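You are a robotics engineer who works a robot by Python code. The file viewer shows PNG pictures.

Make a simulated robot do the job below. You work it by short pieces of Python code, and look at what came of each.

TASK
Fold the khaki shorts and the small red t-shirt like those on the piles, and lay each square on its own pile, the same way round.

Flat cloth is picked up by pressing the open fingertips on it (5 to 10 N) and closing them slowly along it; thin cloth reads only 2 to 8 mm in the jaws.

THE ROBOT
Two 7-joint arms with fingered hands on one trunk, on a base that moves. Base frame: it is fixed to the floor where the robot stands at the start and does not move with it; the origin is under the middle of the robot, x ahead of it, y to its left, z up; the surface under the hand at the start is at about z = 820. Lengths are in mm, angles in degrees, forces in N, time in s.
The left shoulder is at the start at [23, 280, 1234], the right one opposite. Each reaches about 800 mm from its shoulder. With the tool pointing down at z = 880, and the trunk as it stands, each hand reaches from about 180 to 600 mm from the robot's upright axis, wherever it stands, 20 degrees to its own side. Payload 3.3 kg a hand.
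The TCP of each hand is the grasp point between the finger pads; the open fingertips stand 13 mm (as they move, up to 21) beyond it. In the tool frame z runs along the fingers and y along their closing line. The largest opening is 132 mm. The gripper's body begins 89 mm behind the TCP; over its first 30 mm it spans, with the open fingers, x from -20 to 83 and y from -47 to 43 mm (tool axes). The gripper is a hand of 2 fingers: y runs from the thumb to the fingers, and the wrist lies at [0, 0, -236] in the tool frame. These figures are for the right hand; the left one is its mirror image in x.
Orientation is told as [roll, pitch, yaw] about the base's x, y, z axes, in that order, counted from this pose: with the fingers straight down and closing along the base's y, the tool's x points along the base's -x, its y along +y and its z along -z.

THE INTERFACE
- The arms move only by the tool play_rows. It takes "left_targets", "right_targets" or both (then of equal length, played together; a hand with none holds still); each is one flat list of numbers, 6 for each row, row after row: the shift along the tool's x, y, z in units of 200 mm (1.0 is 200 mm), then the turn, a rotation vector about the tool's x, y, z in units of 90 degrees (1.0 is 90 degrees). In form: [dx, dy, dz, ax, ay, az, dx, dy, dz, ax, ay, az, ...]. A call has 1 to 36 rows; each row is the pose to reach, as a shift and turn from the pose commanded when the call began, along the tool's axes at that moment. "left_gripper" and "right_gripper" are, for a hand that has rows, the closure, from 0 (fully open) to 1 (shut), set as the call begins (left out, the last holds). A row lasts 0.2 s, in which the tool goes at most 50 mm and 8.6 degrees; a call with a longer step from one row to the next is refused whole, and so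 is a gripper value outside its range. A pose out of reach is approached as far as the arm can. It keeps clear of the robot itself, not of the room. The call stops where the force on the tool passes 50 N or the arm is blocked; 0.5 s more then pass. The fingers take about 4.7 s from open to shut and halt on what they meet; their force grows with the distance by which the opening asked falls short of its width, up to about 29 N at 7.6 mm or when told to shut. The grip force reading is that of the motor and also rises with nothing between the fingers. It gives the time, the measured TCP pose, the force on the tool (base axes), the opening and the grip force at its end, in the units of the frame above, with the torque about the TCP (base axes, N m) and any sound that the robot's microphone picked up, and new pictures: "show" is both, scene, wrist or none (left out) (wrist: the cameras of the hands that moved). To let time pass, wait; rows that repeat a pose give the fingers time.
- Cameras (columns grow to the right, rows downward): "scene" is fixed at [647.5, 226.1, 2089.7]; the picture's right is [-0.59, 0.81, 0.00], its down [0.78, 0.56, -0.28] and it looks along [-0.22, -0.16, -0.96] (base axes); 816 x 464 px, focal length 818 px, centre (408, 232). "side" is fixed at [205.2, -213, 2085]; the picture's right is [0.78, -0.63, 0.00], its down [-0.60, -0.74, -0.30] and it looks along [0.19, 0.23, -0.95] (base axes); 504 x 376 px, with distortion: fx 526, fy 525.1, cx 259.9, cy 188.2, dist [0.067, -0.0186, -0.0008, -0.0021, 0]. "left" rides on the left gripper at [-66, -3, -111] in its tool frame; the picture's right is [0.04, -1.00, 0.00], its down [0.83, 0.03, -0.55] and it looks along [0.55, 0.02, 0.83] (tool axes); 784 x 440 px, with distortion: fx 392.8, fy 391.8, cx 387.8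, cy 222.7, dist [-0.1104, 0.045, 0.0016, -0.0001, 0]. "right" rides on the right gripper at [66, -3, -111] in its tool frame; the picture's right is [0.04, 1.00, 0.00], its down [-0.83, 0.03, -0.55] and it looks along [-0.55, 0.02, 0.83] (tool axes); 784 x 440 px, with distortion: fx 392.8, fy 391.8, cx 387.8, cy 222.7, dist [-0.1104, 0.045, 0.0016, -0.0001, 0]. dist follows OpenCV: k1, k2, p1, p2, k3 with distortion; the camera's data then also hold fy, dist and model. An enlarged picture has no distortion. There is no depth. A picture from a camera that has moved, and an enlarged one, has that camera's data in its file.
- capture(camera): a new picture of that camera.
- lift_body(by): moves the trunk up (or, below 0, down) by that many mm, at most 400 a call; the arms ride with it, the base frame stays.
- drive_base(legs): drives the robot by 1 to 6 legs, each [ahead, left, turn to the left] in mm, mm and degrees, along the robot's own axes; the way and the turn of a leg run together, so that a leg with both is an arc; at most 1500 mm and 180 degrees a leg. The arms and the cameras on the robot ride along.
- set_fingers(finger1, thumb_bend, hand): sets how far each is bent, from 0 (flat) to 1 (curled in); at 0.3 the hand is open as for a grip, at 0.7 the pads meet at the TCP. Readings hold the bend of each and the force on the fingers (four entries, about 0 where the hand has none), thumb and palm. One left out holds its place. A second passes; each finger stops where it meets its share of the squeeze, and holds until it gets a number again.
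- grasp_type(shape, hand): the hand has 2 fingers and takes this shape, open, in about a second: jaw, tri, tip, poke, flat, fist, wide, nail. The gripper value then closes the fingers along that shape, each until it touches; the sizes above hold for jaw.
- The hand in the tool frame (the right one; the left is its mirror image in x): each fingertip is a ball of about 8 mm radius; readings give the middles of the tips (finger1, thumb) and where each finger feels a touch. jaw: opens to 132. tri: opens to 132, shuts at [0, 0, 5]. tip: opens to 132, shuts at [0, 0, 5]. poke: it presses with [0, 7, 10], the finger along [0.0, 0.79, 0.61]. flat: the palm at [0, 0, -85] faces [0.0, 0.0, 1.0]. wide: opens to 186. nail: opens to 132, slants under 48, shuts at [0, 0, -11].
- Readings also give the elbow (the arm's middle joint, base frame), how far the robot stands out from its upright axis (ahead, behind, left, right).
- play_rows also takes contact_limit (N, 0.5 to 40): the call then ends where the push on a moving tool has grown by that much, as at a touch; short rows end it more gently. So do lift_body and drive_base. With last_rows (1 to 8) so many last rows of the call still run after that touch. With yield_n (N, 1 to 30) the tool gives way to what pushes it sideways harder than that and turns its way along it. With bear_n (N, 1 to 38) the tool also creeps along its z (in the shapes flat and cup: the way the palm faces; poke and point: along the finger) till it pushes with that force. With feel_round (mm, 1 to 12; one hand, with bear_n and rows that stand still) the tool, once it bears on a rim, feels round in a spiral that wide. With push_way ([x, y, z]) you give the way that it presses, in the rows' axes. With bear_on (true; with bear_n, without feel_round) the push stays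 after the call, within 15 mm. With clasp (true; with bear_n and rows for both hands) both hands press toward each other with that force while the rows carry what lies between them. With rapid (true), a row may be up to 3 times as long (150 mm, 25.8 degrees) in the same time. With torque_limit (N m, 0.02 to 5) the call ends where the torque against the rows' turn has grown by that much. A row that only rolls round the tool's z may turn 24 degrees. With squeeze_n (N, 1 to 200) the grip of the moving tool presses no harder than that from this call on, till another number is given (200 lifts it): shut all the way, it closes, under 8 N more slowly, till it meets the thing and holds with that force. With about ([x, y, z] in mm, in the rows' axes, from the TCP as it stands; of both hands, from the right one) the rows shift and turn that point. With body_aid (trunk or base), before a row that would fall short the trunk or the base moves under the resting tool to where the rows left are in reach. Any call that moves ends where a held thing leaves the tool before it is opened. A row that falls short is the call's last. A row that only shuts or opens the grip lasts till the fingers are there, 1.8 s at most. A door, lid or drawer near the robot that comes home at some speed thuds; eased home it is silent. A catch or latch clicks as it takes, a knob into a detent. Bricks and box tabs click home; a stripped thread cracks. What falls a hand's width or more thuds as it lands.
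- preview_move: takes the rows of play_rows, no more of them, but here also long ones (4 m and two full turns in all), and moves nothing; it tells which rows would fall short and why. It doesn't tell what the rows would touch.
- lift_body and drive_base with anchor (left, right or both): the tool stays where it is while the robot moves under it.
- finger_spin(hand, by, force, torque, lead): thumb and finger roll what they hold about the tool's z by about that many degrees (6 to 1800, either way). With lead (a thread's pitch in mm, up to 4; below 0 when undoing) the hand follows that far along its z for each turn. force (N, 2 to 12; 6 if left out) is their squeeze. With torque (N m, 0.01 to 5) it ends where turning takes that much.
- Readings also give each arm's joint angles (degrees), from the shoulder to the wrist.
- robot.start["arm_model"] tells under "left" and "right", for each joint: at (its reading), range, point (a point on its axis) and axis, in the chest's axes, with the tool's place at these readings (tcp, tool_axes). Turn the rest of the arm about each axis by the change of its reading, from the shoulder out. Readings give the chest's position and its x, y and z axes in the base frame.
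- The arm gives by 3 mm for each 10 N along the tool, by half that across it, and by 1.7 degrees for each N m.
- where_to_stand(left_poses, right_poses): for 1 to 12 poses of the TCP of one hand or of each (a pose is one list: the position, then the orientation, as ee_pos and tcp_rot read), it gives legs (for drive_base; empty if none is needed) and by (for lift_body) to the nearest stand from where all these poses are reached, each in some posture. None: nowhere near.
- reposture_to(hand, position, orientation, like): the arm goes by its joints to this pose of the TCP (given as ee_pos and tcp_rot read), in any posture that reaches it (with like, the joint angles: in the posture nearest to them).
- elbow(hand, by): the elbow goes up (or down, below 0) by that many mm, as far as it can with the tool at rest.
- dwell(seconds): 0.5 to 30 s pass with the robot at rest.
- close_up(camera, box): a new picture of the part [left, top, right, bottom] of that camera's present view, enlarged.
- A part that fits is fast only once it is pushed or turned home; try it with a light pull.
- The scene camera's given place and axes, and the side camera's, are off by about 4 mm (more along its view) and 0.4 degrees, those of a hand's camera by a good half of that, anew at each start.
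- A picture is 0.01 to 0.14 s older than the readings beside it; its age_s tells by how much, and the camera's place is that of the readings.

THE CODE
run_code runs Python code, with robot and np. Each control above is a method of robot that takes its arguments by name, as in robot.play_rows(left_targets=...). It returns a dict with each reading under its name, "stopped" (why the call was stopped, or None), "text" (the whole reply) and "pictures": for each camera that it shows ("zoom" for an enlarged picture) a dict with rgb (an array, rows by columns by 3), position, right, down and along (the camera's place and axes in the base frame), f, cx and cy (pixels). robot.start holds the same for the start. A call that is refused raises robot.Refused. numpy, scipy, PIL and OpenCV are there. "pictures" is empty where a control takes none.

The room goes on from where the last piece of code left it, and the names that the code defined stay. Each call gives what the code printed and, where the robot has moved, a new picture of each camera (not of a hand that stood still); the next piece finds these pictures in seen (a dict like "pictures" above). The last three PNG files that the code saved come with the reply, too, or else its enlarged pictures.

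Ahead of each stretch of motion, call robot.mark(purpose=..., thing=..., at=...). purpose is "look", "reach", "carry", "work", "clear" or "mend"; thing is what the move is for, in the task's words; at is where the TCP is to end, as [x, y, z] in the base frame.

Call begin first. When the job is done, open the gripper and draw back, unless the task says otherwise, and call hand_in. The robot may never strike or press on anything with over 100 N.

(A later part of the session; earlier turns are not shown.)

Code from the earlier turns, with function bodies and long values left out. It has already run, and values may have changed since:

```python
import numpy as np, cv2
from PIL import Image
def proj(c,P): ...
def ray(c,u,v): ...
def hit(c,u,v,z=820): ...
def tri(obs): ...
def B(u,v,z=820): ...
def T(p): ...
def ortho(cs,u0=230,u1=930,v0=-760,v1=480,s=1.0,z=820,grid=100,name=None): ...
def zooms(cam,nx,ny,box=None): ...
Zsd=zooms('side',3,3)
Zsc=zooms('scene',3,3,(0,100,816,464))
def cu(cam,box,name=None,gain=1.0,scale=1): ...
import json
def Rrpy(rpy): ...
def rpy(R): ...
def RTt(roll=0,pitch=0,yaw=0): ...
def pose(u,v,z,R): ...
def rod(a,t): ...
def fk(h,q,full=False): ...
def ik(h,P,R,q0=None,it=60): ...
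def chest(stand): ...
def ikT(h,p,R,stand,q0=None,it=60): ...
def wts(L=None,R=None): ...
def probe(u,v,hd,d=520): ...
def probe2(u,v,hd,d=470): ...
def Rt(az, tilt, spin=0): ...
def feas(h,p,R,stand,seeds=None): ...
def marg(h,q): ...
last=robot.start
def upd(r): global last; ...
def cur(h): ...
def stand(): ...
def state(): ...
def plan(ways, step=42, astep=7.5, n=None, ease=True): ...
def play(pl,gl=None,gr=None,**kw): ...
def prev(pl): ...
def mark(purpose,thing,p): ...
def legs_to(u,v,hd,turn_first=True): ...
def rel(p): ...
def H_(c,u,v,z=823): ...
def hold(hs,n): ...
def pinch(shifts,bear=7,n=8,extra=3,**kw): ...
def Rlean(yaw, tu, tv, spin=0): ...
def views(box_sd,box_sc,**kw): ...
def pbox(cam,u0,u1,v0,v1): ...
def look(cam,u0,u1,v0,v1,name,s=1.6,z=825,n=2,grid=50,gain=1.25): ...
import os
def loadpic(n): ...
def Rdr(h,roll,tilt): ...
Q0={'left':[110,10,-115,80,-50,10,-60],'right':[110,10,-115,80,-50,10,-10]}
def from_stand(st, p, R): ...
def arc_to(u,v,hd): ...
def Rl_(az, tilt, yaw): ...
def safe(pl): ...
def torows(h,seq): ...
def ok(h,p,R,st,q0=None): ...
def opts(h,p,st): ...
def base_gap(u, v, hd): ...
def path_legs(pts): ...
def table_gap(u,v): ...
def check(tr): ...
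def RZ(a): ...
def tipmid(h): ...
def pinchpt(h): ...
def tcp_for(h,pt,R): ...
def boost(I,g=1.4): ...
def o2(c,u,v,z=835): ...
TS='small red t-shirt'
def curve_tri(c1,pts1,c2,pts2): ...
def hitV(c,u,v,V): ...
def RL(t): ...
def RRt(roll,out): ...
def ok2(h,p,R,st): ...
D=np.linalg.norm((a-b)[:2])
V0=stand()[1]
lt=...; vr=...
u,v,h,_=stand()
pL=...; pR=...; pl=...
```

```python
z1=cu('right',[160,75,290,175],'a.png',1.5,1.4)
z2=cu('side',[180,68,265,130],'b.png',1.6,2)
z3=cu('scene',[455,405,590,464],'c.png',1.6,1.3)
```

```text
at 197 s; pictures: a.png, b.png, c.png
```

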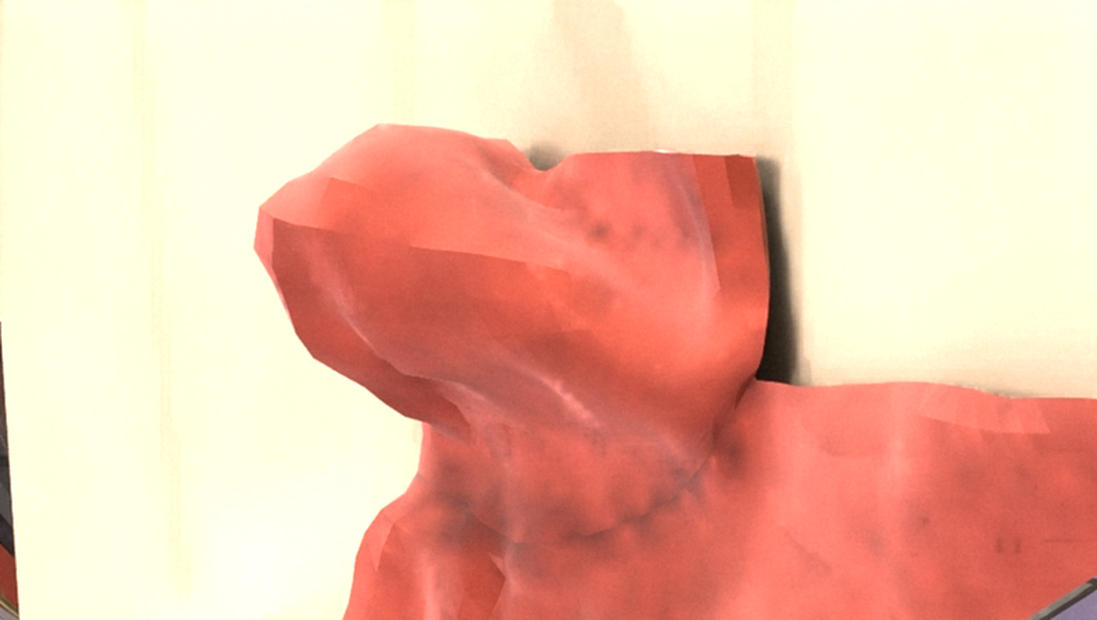

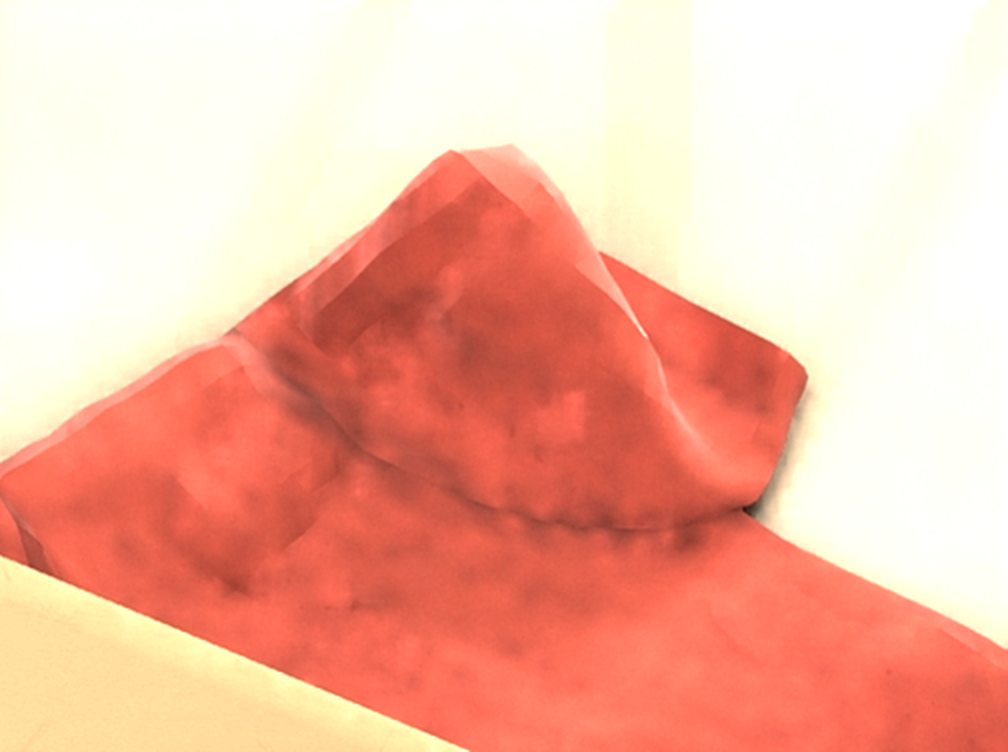

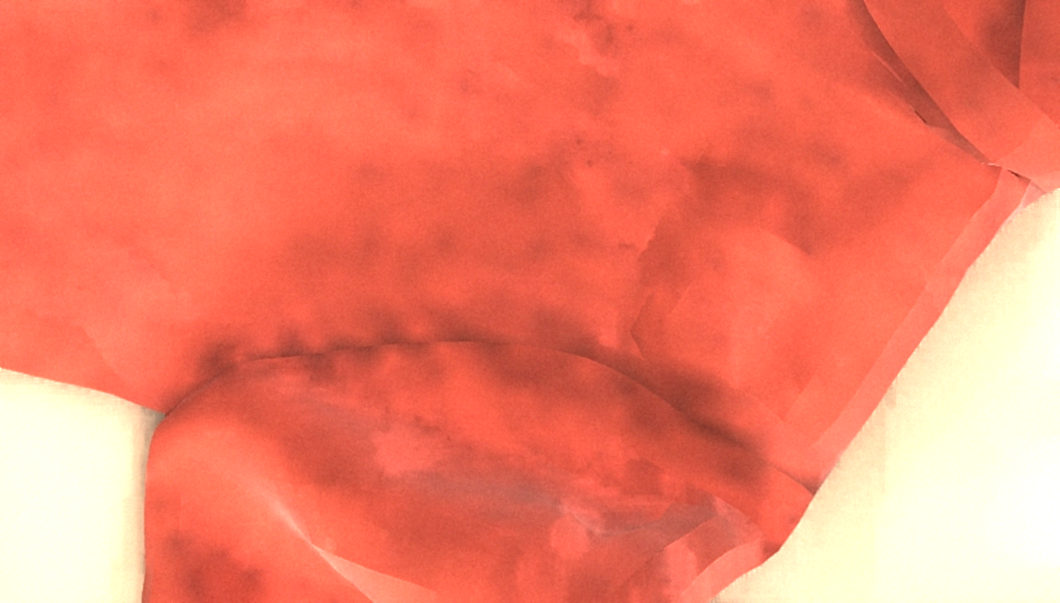

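```python
for n,p,q in [('apex1',(455,150),(260,207)),('apex2',(512,145),(380,125)),('low corner',(807,376),(755,157)),('armpit',(745,510),(757,380)),('shoulder',(232,335),(420,470))]:
    X,r=tri([(z2,p[0]/2,p[1]/2),(z1,q[0]/1.4,q[1]/1.4)]);print(n,T(X).round(),r)
R_=seen['right'];L_=seen['left']
print('far hem corner',H_(R_,454,144,828),'near hem corner',H_(L_,366,129,826),'hem',H_(L_,600,133,826),'near side',H_(L_,332,10,824))
for p in [(505,140),(540,170),(565,155)]: print(H_(z1,p[0]/1.4,p[1]/1.4,826))
# blue pile from the right hand camera, earlier
c=loadpic([f for f in sorted(os.listdir('pics')) if f.endswith('right.png')][0][:-4])
for nme in [f[:-4] for f in sorted(os.listdir('pics')) if f.endswith('right.png') or f.endswith('left.png')]:
    c=json.load(open('pics/'+nme+'.json'));p=T(c['position'])
    if p[1]<-380 and p[0]<560: print(nme,p.round(),end='; ')
```

```text
apex1 [650. 143. 866.] [array([-0.6,  1.8]), array([-1.6, -3.1])]
apex2 [667. 140. 847.] [array([-0.3,  0.8]), array([-0.7, -1.5])]
low corner [660.  61. 821.] [array([-0.3,  1.1]), array([-0.9, -2.1])]
armpit [623.  57. 824.] [array([-0.3,  1.5]), array([-1.4, -2.6])]
shoulder [606. 179. 822.] [array([-0.1,  0.6]), array([-0.4, -0.8])]
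far hem corner [ 612.1 -167.2  828. ] near hem corner [ 343.3 -155.8  826. ] hem [ 489.  -163.2  826. ] near side [330.6 -88.5 824. ]
[666.6 134.1 826. ]
[660.4 121.6 826. ]
[662.3 112.7 826. ]
195_left [ 521. -474. 1290.]; 249_left [ 552. -546. 1104.]; 254_left [ 552. -546. 1104.]; 257_left [ 299. -394. 1104.]; 257_right [ 250. -641. 1095.]; 262_left [ 332. -402.  964.]; 263_left [ 332. -402.  964.]; 263_right [ 250. -642. 1095.]; 265_left [ 319. -396. 1017.]; 266_left [ 319. -396. 1017.]; 266_right [ 250. -642. 1095.]; 268_right [ 282. -523. 1044.]; 271_right [ 282. -523. 1044.]; 277_right [ 408. -567.  918.]; 278_right [ 408. -567.  918.]; 280_right [ 412. -530.  912.]; 281_right [ 412. -530.  912.]; 284_right [ 419. -529.  920.]; 287_right [ 419. -529.  920.]; 288_right [ 427. -528.  922.]; 291_right [ 427. -528.  922.]; 295_right [ 412. -566. 1405.];
at 197 s; pictures: none, as the robot has not moved
```

```python
def Rn(h,roll,lean=8): return RZ(0)@Rdr(h,roll,-lean if h=='left' else lean)
st4=(-70,17,0,-90)
for u,z,r in [(403,836,0),(505,960,45),(425,868,55),(312,845,25)]:
    for h,V,du in (('left',176,0),('right',-143,-20)):
        q,e=ikT(h,[u+du,V,z],Rn(h,r),st4,Q0[h],150);print(u,h,q.round(),round(e,1),end=' | ')
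    print()
L1=from_stand(st4,[400,176,905+173],Rn('left',0)); R1=from_stand(st4,[380,-143,905+173],Rn('right',0))
print(L1[0],R1[0])
```

```text
403 left [ 101.   13. -114.   70.  -65.   21.  -31.] 0.1 | 403 right [ 107.   15. -123.   81.  -56.   23.  -21.] 0.0 | 
505 left [ 111.   25. -111.   98.  -53.  -24.  -23.] 0.2 | 505 right [ 119.   24. -122.  105.  -47.  -23.  -15.] 0.1 | 
425 left [  96.   28. -118.  120.  -45.  -62.  -18.] 0.1 | 425 right [ 104.   20. -130.  124.  -49.  -63.    0.] 0.2 | 
312 left [ 106.   25. -115.  129.  -64.  -26.    8.] 0.0 | 312 right [ 111.   22. -122.  134.  -59.  -28.   14.] 0.1 | 
[ 488.63236053   48.26399044 1078.        ] [ 525.43848053 -269.2361033  1078.        ]
at 197 s; pictures: none, as the robot has not moved
```

```python
mark('reach',TS,[403,176,836])
upd(robot.drive_base(legs=arc_to(-66,17,0)))
upd(robot.lift_body(by=-170,anchor='both')); state()
pl=plan({'left':[([400,176,900],Rn('left',0))],'right':[([380,-143,900],Rn('right',0))]})
if safe(pl): play(pl,gl=0.735,gr=0.735,show='wrist')
state()
look('scene',230,720,-220,280,'a.png',s=2,z=826,gain=1.3)
```

```text
t 201.8 stop None stand [-65.9  21.4  -0.4 -86. ]
  left [241.4  24.2 942.7] z [-0.02 -0.09 -1.  ] y [-0.98  0.18  0.  ] F [-0.1  0.1  0.2] gap 27.7 grip 0.0 tips [[0.0, 22.2, 4.8], [0.3, -20.9, 4.7]] q [112.  -3. -88.  99. -82.  19.   5.]
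  right [452.9 -95.3 947.4] z [ 0.52  0.5  -0.7 ] y [-0.13 -0.76 -0.64] F [-0.2 -0.4  0.1] gap 21.4 grip 0.0 tips [[1.0, 18.9, 4.8], [0.3, -18.8, 4.6]] q [ 112.   38. -115.  109.  -32.  -11.  -91.]
t 205.5 stop None stand [-65.9  21.4  -0.4 -87.6]
  left [399.  175.5 898.6] z [-0.   -0.14 -0.99] y [-1.  0.  0.] F [-0.1  0.2  0.2] gap 36.3 grip 0.0 tips [[0.4, 25.7, 4.6], [0.4, -26.1, 4.8]] q [ 113.   15. -115.   79.  -67.   26.  -24.]
  right [ 379.9 -142.4  898. ] z [ 0.    0.14 -0.99] y [-1.  0.  0.] F [-0.1 -0.1  0.1] gap 35.0 grip 0.1 tips [[0.7, 24.8, 4.6], [-0.2, -26.0, 4.9]] q [ 111.   20. -109.   87.  -71.   21.  -22.]
at 206 s; pictures: scene, right, left, side, a.png
```

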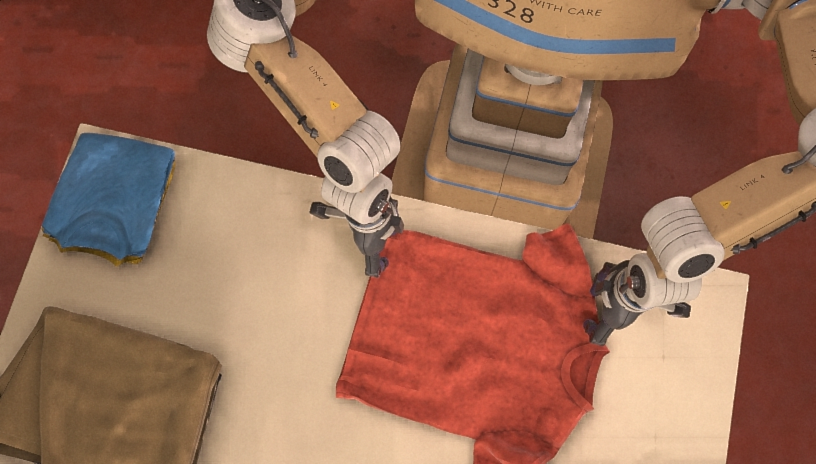

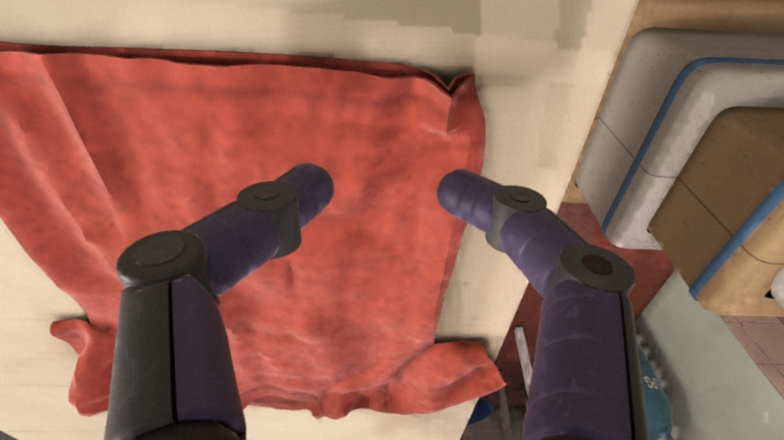

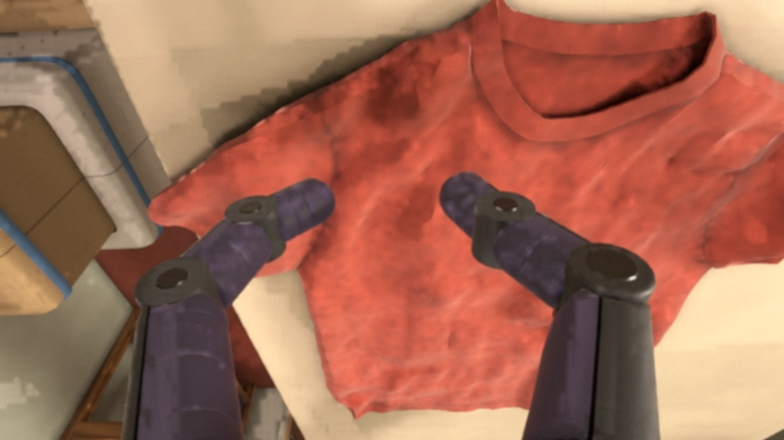

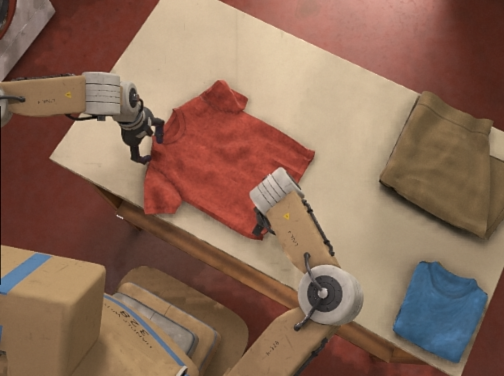

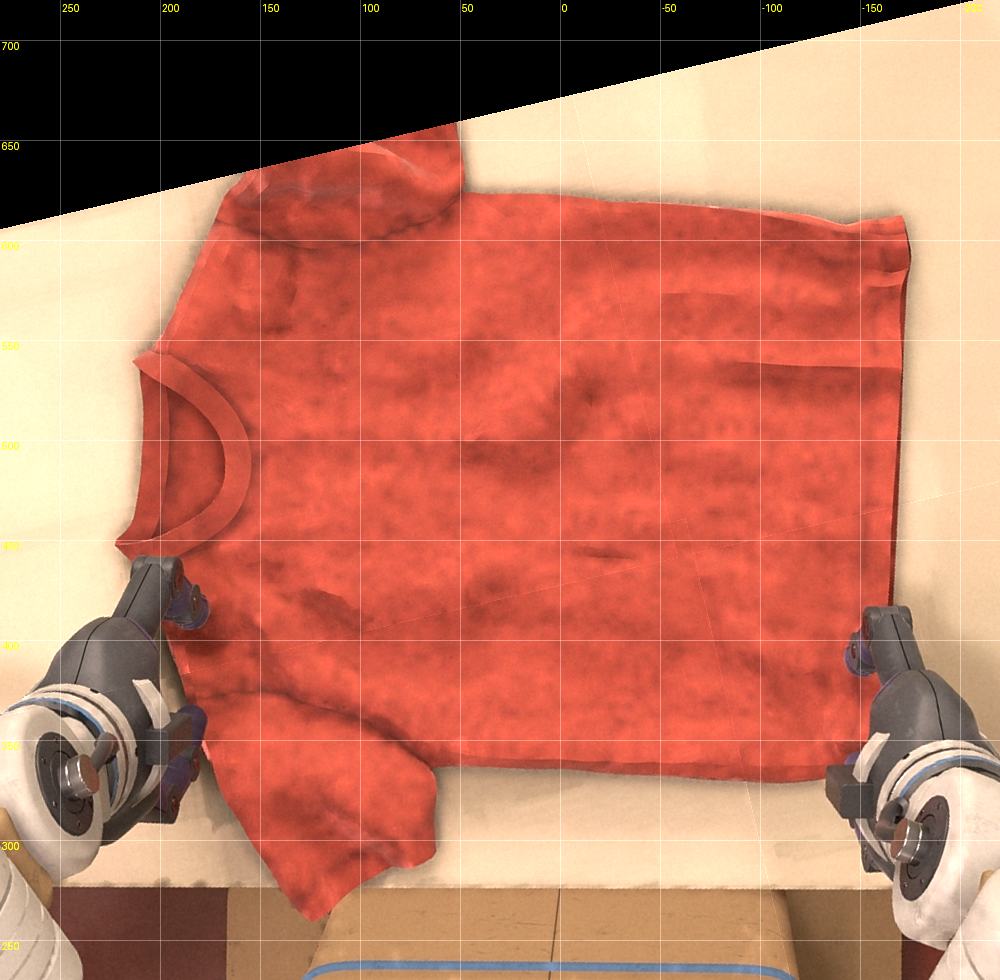

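```python
L_=seen['left'];R_=seen['right']
print('collar tips',H_(L_,497,0,830),H_(L_,712,13,830),'neck bottom',H_(L_,548,142,828),'shoulder',H_(L_,330,85,826),H_(L_,420,40,826),'armpits',H_(L_,300,270,823),H_(L_,712,266,823))
print('hem',H_(R_,472,74,828),H_(R_,300,58,826),H_(R_,100,48,826),'side',H_(R_,485,140,823),H_(R_,436,340,823))
c=loadpic('249_left');c2=loadpic('257_right');c3=loadpic('257_left');c4=loadpic('263_left')
ims=[ortho([x],270,530,-720,-480,2,862,50) for x in (c2,c3,c)]
I=Image.new('RGB',(480*3,520));[I.paste(m,(480*i,0)) for i,m in enumerate(ims)];boost(I,1.2).save('a.png')
ims=[ortho(x,270,530,-720,-480,2,862,50) for x in (Zsd,Zsc)]
I=Image.new('RGB',(480*2,520));[I.paste(m,(480*i,0)) for i,m in enumerate(ims)];boost(I,1.2).save('b.png')
```

```text
collar tips [445.4 223.1 830. ] [535.4 217.3 830. ] neck bottom [480.4 156.5 828. ] shoulder [374.6 188.8 826. ] [415.3 207.1 826. ] armpits [336.6  61.  823. ] [627.   50.5 823. ]
hem [ 343.3 -162.   828. ] [ 418.9 -165.4  826. ] [ 508.2 -169.   826. ] side [ 329.7 -126.5  823. ] [332.2  59.9 823. ]
at 206 s; pictures: a.png, b.png
```

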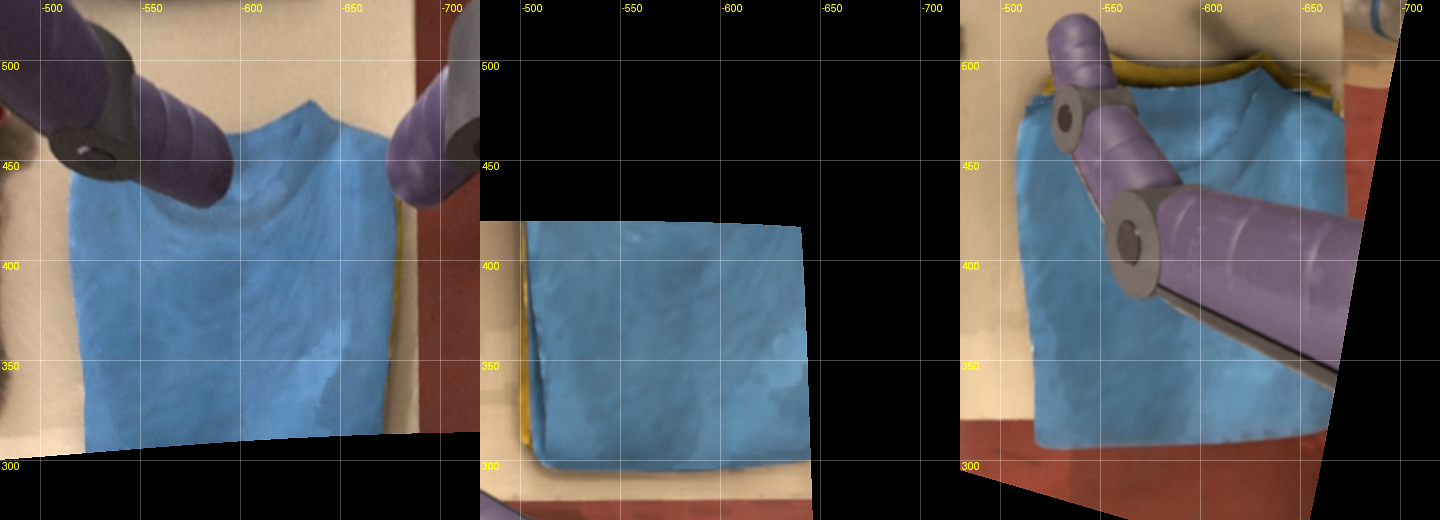

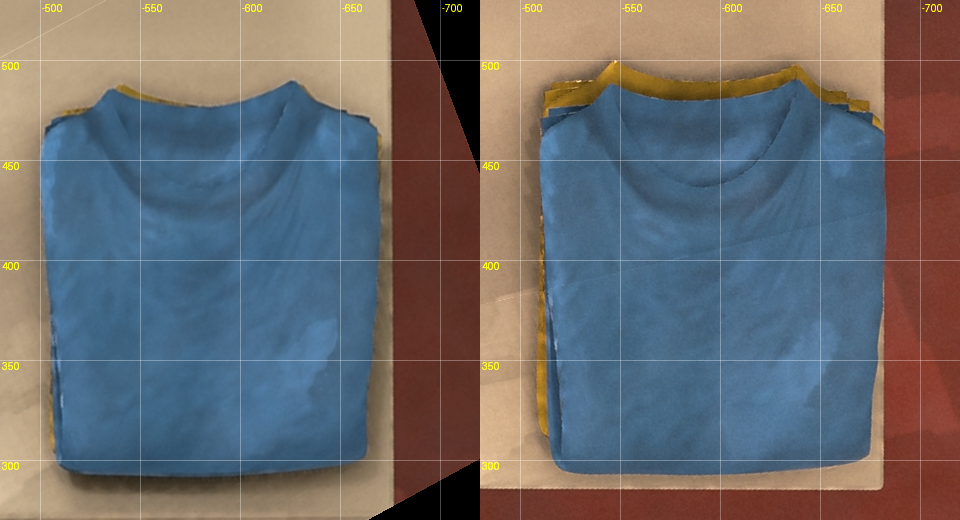

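```python
play(plan({'left':[([402,178,852],None),([402,178,840],None)],'right':[([387,-147,852],None),([387,-147,840],None)]},step=26))
play(hold(['left','right'],6),bear_n=7); state()
mark('work',TS,[505,177,955])
pinch({'left':[16,0,0],'right':[16,0,0]},bear=7,n=6,extra=3); state()
pL,pR=cur('left')[0],cur('right')[0]
pl=plan({'left':[(pL+[10,0,25],None),(pL+[95,2,120],Rn('left',45))],'right':[(pR+[10,0,25],None),(pR+[95,-2,120],Rn('right',45))]},step=20,astep=5)
if safe(pl): play(pl,show='wrist')
state()
```

```text
t 208.5 stop None stand [-65.9  21.4  -0.4 -87.2]
  left [402.8 177.2 834.1] z [ 0.   -0.14 -0.99] y [-1.  0.  0.] F [0.5 0.1 4. ] gap 27.1 grip 2.1 tips [[0.0, 15.4, 2.8], [-0.4, -18.6, 3.5]] q [ 105.   15. -117.   77.  -62.   20.  -25.]
  right [ 387.2 -146.5  835.4] z [ 0.    0.14 -0.99] y [-1.  0. -0.] F [-0.8 -1.2  7.6] gap 36.0 grip 0.1 tips [[0.5, 25.6, 6.2], [-0.4, -26.1, 4.1]] q [ 105.   19. -114.   84.  -64.   17.  -24.]
t 210.8 stop None stand [-65.9  21.4  -0.4 -87.2]
  left [417.5 176.2 832. ] z [-0.   -0.14 -0.99] y [-1.  0.  0.] F [-2.3 -0.   7. ] gap 15.8 grip 28.9 tips [[0.1, 7.9, 0.8], [0.4, -9.0, 0.7]] q [ 104.   12. -119.   70.  -61.   24.  -28.]
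  right [ 402.8 -145.8  834.3] z [ 0.    0.14 -0.99] y [-1.  0. -0.] F [-0.7  0.6  4.9] gap 6.3 grip 28.9 tips [[0.1, 16.0, 3.7], [0.8, -1.0, 2.4]] q [ 104.   17. -115.   77.  -63.   19.  -27.]
t 214.3 stop None stand [-65.9  21.4  -0.4 -86.9]
  left [513.2 179.4 949.8] z [ 0.7  -0.14 -0.7 ] y [-0.7  -0.   -0.71] F [-0.1 -0.1 -0.1] gap 12.9 grip 29.4 tips [[-0.7, 6.9, 0.4], [-0.5, -9.2, 1.8]] q [ 113.   25. -115.  101.  -50.  -25.  -21.]
  right [ 498.2 -147.7  953. ] z [ 0.7   0.14 -0.7 ] y [-0.7  -0.01 -0.71] F [-0.6  0.2  0. ] gap 6.3 grip 29.5 tips [[0.1, 15.3, 4.2], [0.8, -1.0, 2.4]] q [ 114.   28. -113.  106.  -52.  -27.  -20.]
at 215 s; pictures: scene, right, left, side
```

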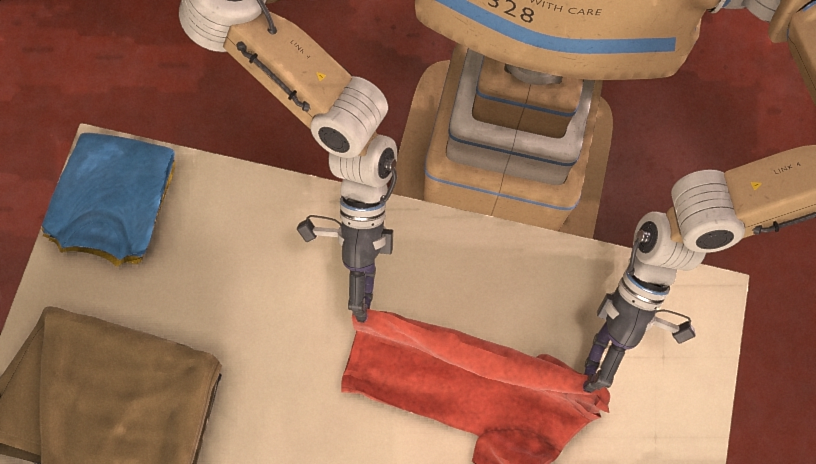

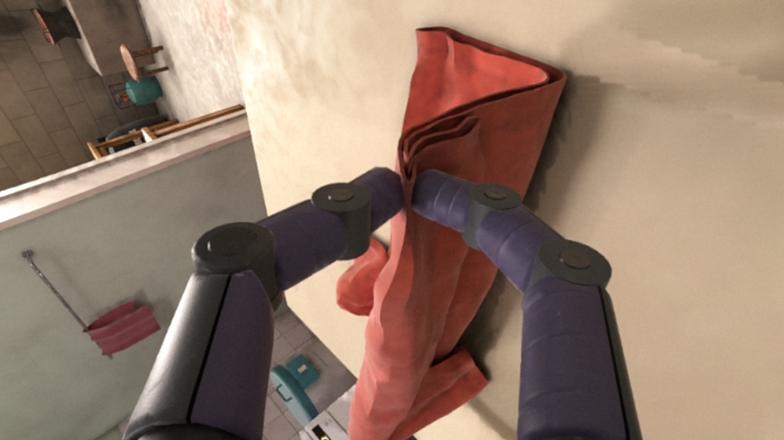

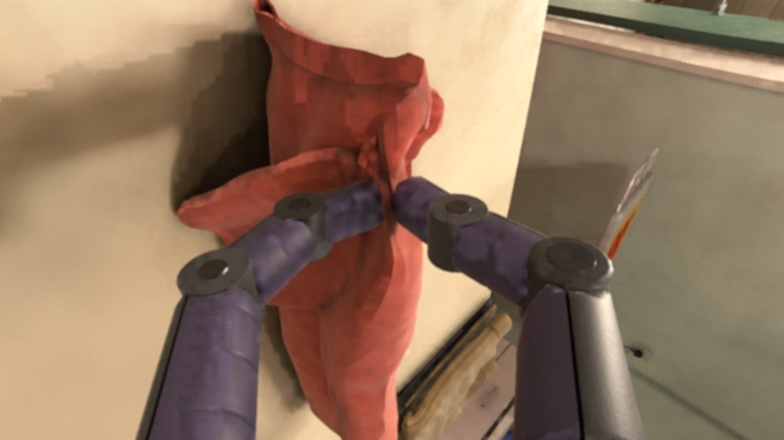

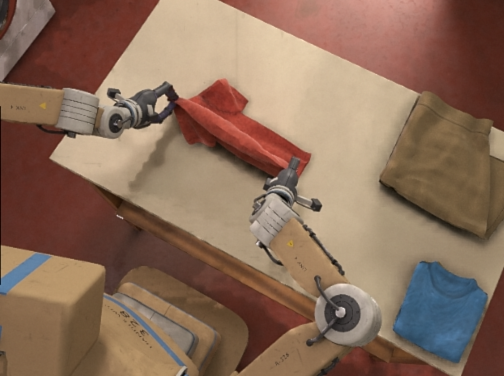

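```python
L_=seen['left'];R_=seen['right']
zs=cu('side',[160,85,320,185],'a.png',1.8,2)
X,r=tri([(L_,178,213),(R_,489,381)]);print('sleeve tip',T(X).round(),r)
X,r=tri([(L_,268,303),(R_,466,349)]);print('sleeve low corner',T(X).round(),r)
def hitV(c,u,v,V):
    d=T(ray(c,u,v));p=T(c['position']);return (p+d*(V-p[1])/d[1]).round(1)
print('hem flap end',hitV(R_,478,120,-160),'hem body at table',hitV(R_,565,72,-165))
print('collar tip',hitV(L_,412,55,222),hitV(L_,258,3,218))
```

```text
sleeve tip [474. 128. 821.] [array([-1.6,  0.6]), array([-0.8, -0.5])]
sleeve low corner [494.  56. 853.] [array([-0.4,  0.2]), array([-0.3, -0.1])]
hem flap end [ 501.4 -160.   899.5] hem body at table [ 499.8 -165.   828.2]
collar tip [534.2 222.  942.6] [558.3 218.  810.2]
at 215 s; pictures: a.png
```

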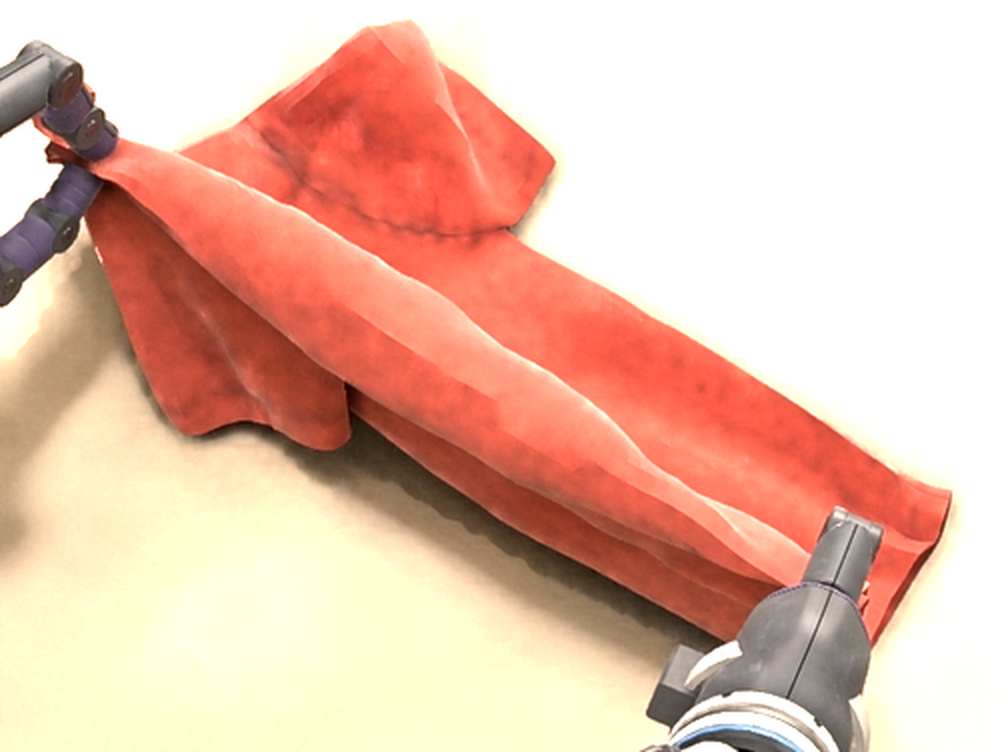

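```python
pL,pR=cur('left')[0],cur('right')[0]
mark('work',TS,[425,178,868])
pl=plan({'left':[(pL+[12,0,24],Rn('left',52)),(pL+[-25,0,-8],Rn('left',55)),(pL+[-62,0,-45],Rn('left',55))],
         'right':[(pR+[12,0,20],Rn('right',52)),(pR+[-22,0,-12],Rn('right',55)),(pR+[-56,0,-48],Rn('right',55))]},step=12,astep=5)
if safe(pl): play(pl,show='wrist')
state()
```

```text
t 217.8 stop None stand [-65.9  21.4  -0.4 -86.9]
  left [450.9 179.6 904.7] z [ 0.81 -0.14 -0.57] y [-0.58 -0.   -0.82] F [0.  0.1 0.2] gap 12.9 grip 28.4 tips [[-0.7, 6.9, 0.4], [-0.5, -9.2, 1.8]] q [ 108.   25. -121.  120.  -50.  -54.   -9.]
  right [ 441.5 -147.8  904.5] z [ 0.81  0.14 -0.57] y [-0.58 -0.   -0.82] F [-0.2 -0.2  0.2] gap 6.3 grip 29.1 tips [[-0.3, 15.0, 3.7], [0.8, -1.0, 2.4]] q [ 106.   28. -120.  123.  -52.  -56.  -10.]
at 218 s; pictures: scene, right, left, side
```

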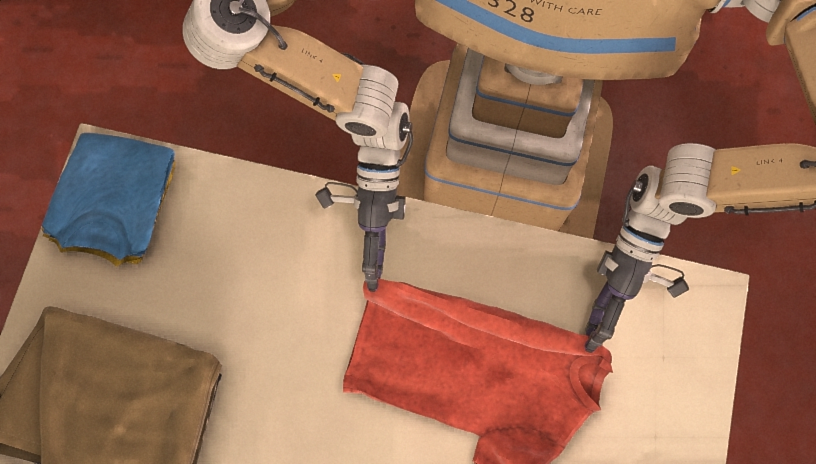

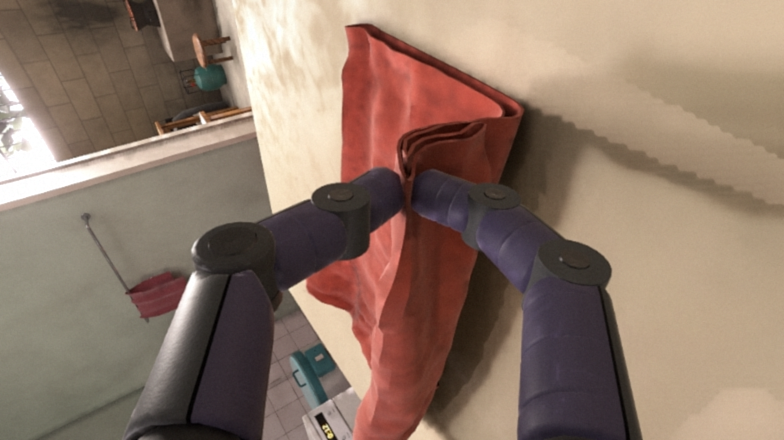

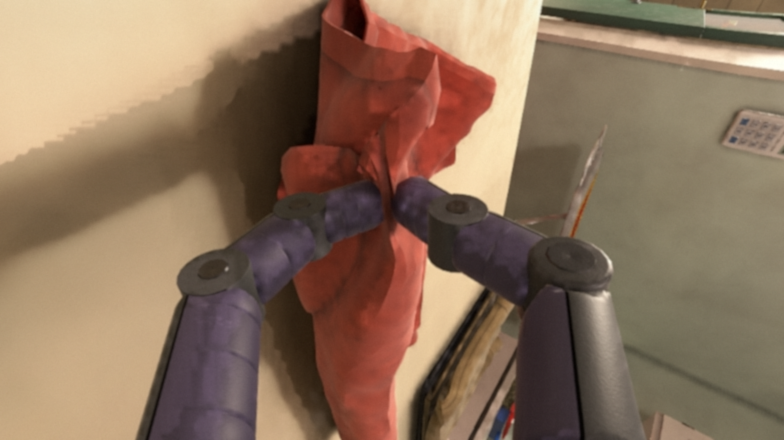

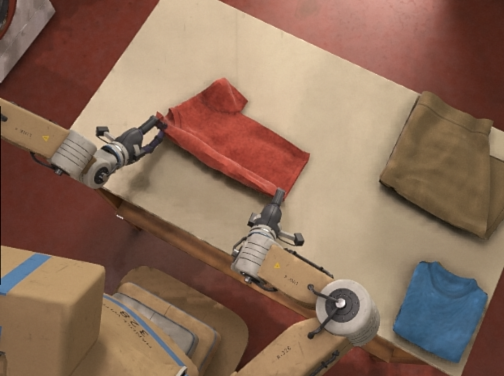

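```python
VLp,VRp=pinchpt('left')[1],pinchpt('right')[1]
W={'left':[tcp_for('left',[u,VLp,z],Rn('left',r)) for u,z,r in [(412,866,55),(370,856,47),(318,845,30)]],
   'right':[tcp_for('right',[u,VRp,z],Rn('right',r)) for u,z,r in [(404,864,55),(366,854,47),(320,843,30)]]}
pl=plan(W,step=13,astep=4)
mark('work',TS,[318,178,848])
if safe(pl): play(pl,show='wrist')
state()
look('scene',230,720,-220,280,'a.png',s=2,z=830,gain=1.3)
```

```text
t 221.3 stop None stand [-65.9  21.4  -0.4 -88.4]
  left [316.9 178.9 845.1] z [ 0.5  -0.14 -0.85] y [-0.86 -0.   -0.51] F [-0.1 -0.2  0.2] gap 11.6 grip 29.1 tips [[0.0, 6.9, 2.3], [-0.5, -9.2, 1.8]] q [ 105.   23. -114.  135.  -70.  -36.   18.]
  right [ 324.4 -147.6  849.9] z [ 0.5   0.14 -0.86] y [-0.87  0.01 -0.5 ] F [0.  0.  0.1] gap 6.3 grip 29.2 tips [[-0.4, 15.7, 4.5], [0.8, -1.0, 2.4]] q [ 105.   27. -112.  134.  -70.  -35.   13.]
at 221 s; pictures: scene, right, left, side, a.png
```

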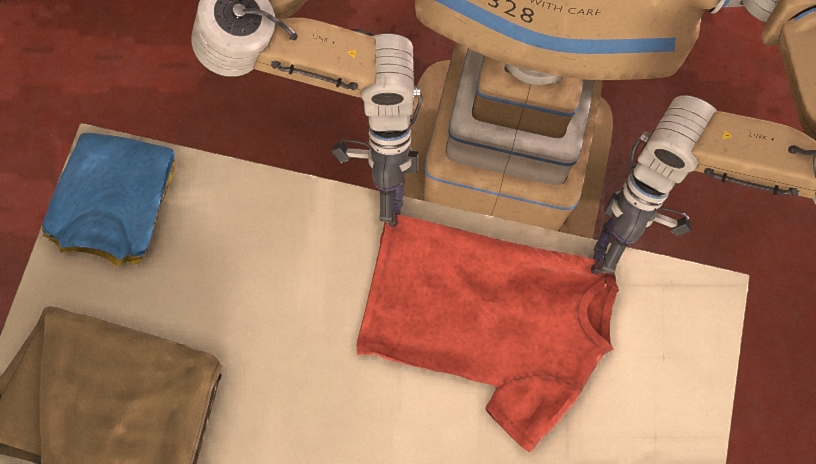

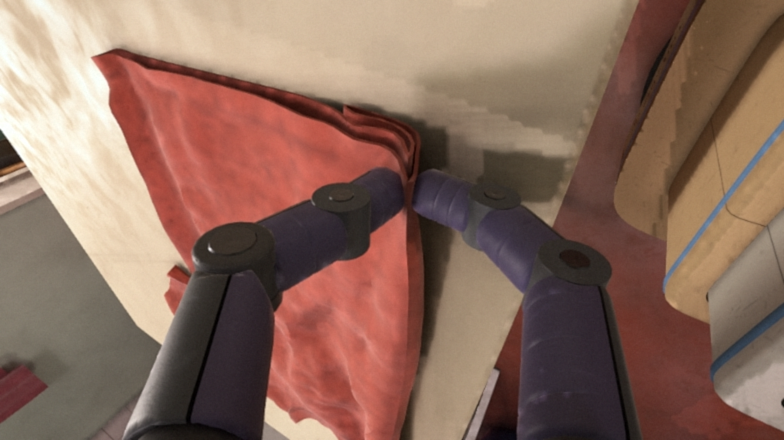

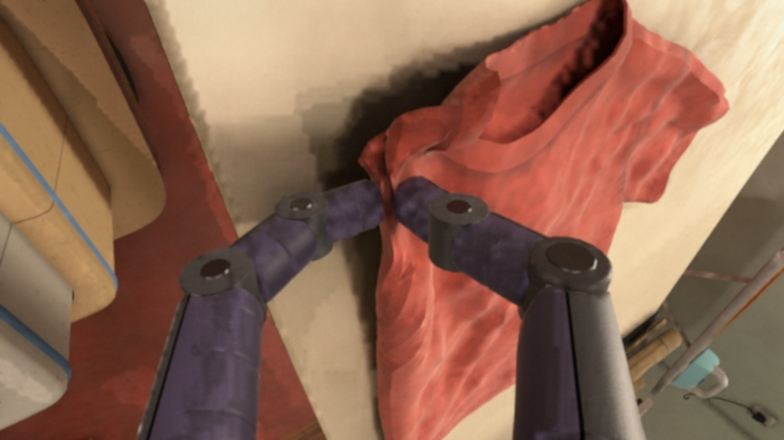

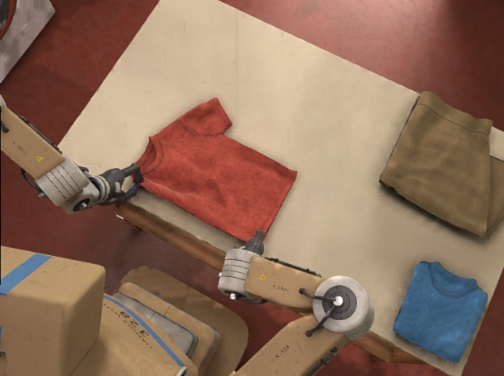

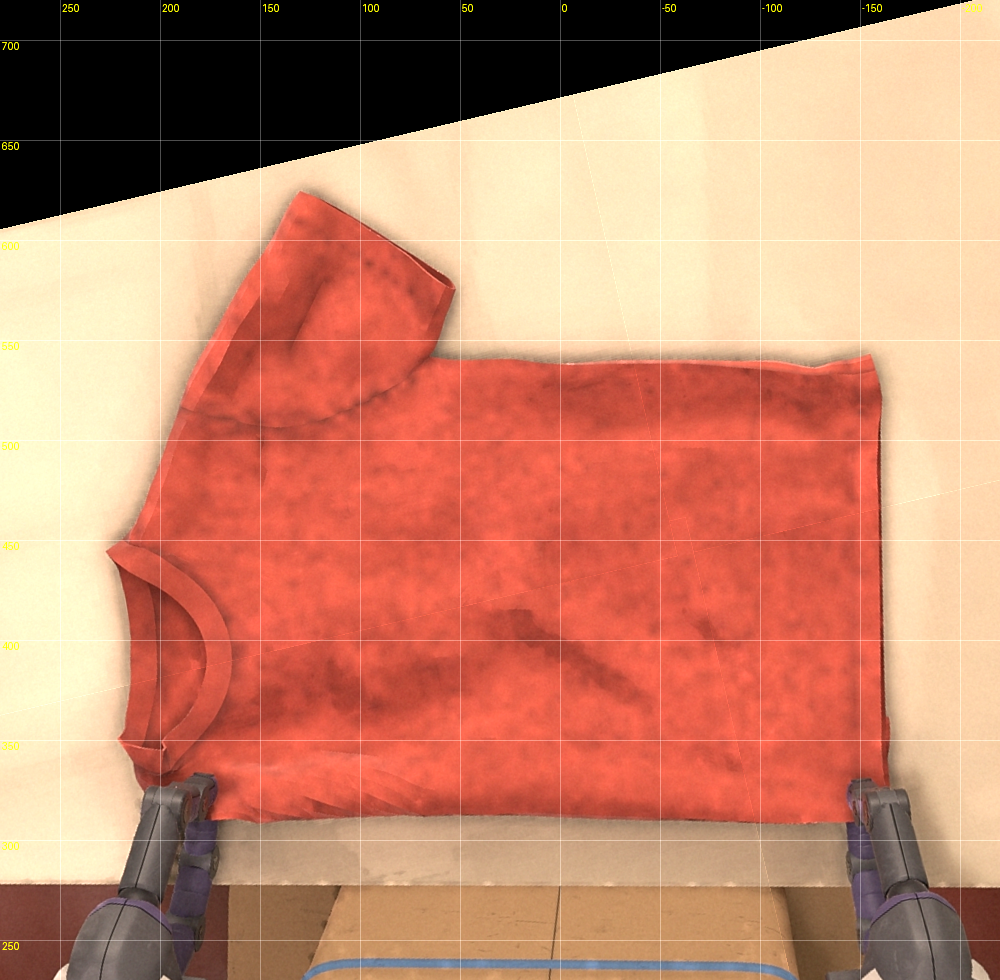

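```python
pL,pR=cur('left')[0],cur('right')[0]
pl=plan({'left':[(pL+[-9,0,1],None),(pL+[-26,0,14],None),(np.array([335,180,905]),Rn('left',0))],'right':[(pR+[-9,0,0],None),(pR+[-26,0,12],None),(np.array([335,-146,905]),Rn('right',0))]},step=14,astep=6)
pl={h:[cur(h)]+s for h,s in pl.items()}
mark('clear',TS,[335,180,905])
if safe(pl):
    play(pl,gl=0.735,gr=0.735); state()
    mark('reach',TS,[484,180,836])
    upd(robot.drive_base(legs=arc_to(74,17,0))); state()
look('scene',230,720,-220,280,'a.png',s=2,z=828,gain=1.3)
```

```text
t 224.5 stop None stand [-65.9  21.4  -0.4 -87.5]
  left [334.8 179.9 905.4] z [-0.01 -0.14 -0.99] y [-1.   -0.    0.01] F [ 0.1 -0.  -0.1] gap 34.6 grip 0.0 tips [[0.6, 25.8, 4.6], [-0.2, -25.9, 5.0]] q [ 116.   24. -110.  102.  -67.   20.  -10.]
  right [ 335.3 -145.3  905. ] z [-0.    0.14 -0.99] y [-1. -0.  0.] F [ 0.1 -0.2  0.4] gap 36.6 grip 0.0 tips [[-0.3, 26.0, 5.2], [0.2, -26.0, 4.7]] q [ 116.   25. -111.  103.  -67.   20.  -11.]
t 230.2 stop stopped in leg 1: the robot was blocked (the scanner: something stands in the base's way); the commanded pose is now the measured one stand [ 56.7  18.1   0.4 -87.5]
  left [455.8 179.1 905.2] z [-0.   -0.14 -0.99] y [-1.   -0.01  0.  ] F [0.  0.  0.2] gap 34.6 grip 0.0 tips [[0.6, 25.8, 4.6], [-0.2, -25.9, 5.0]] q [ 116.   24. -110.  102.  -67.   20.  -10.]
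  right [ 457.5 -146.4  904.6] z [-0.    0.14 -0.99] y [-1.   -0.01  0.  ] F [-0.1  0.   0.2] gap 36.6 grip 0.0 tips [[-0.3, 26.0, 5.2], [0.2, -26.0, 4.7]] q [ 116.   25. -111.  103.  -67.   20.  -11.]
at 230 s; pictures: scene, right, left, side, a.png
```

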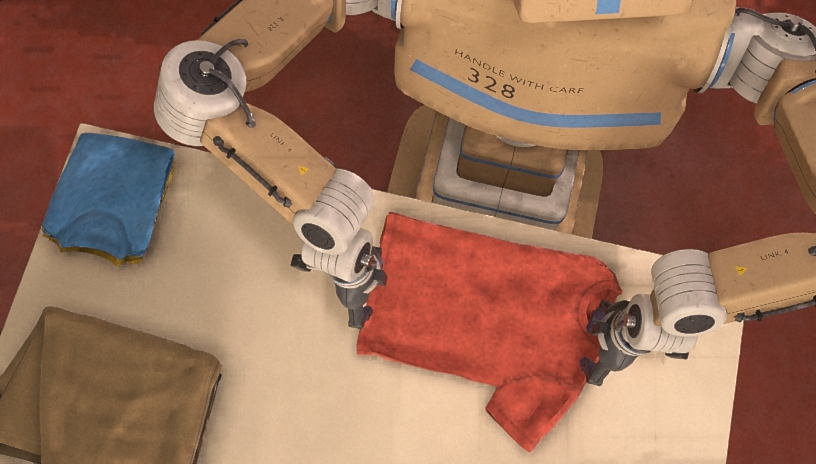

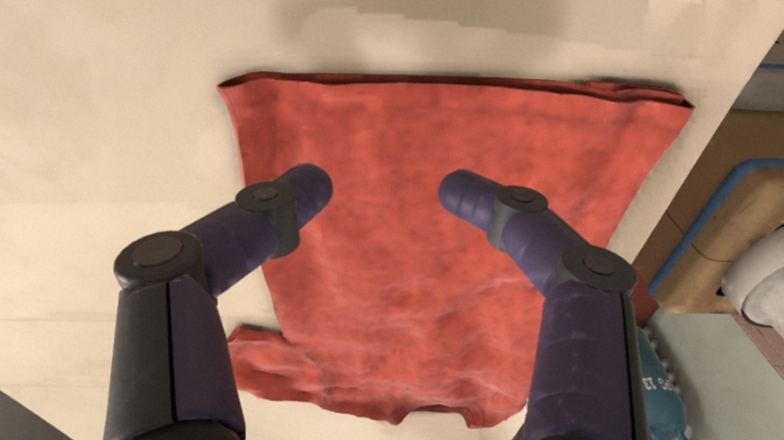

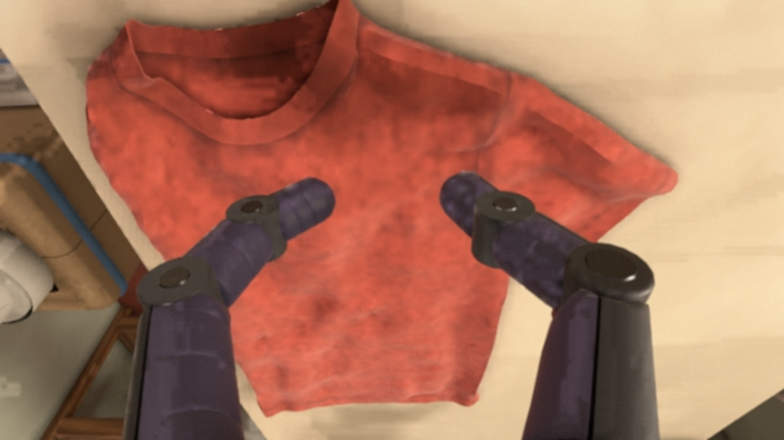

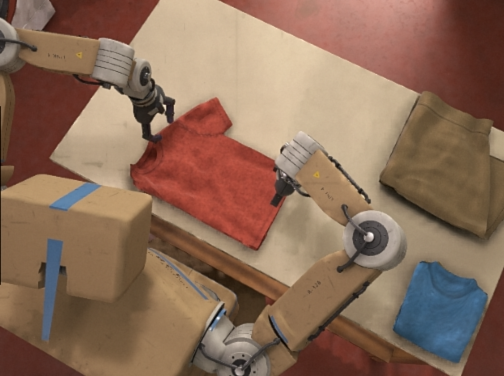

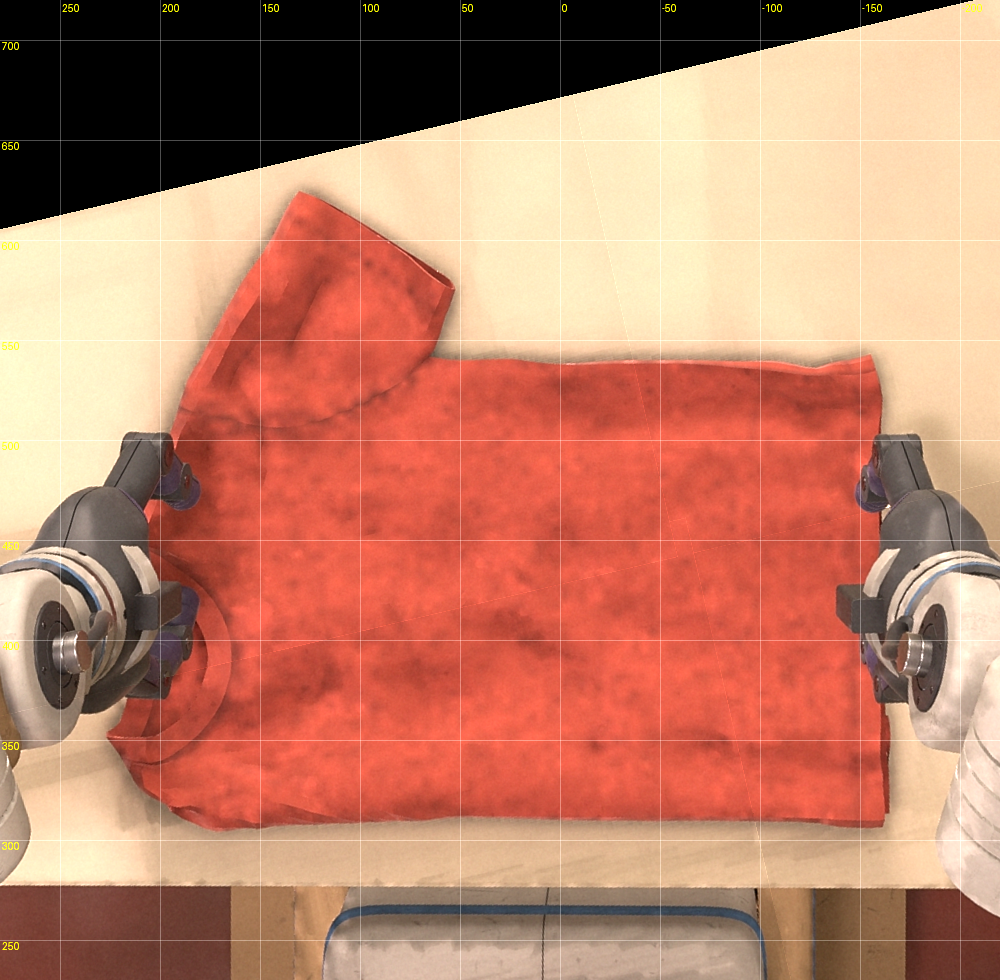

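```python
st=stand()
for lf in (-90,-20,50):
  for lean in (8,25):
    row=[]
    for u,z in [(335,965),(375,915),(405,878),(430,862),(462,845)]:
        best=None
        q=np.array(last['left_joint angles'])
        for r in range(0,-75,-5):
            q,e=ikT('left',[u,183,z],Rn('left',r,lean),(st[0],st[1],st[2],lf),q,120)
            if e>1:break
            best=r
        row.append(best)
    print(lf,lean,row)
```

```text
-90 8 [-50, -40, -35, -30, -25]
-90 25 [-70, -55, -45, -40, -35]
-20 8 [-50, -40, -35, -30, -25]
-20 25 [-65, -50, -45, -40, -30]
50 8 [-50, -40, -30, -25, -20]
50 25 [-60, -50, -40, -35, -25]
at 230 s; pictures: none, as the robot has not moved
```

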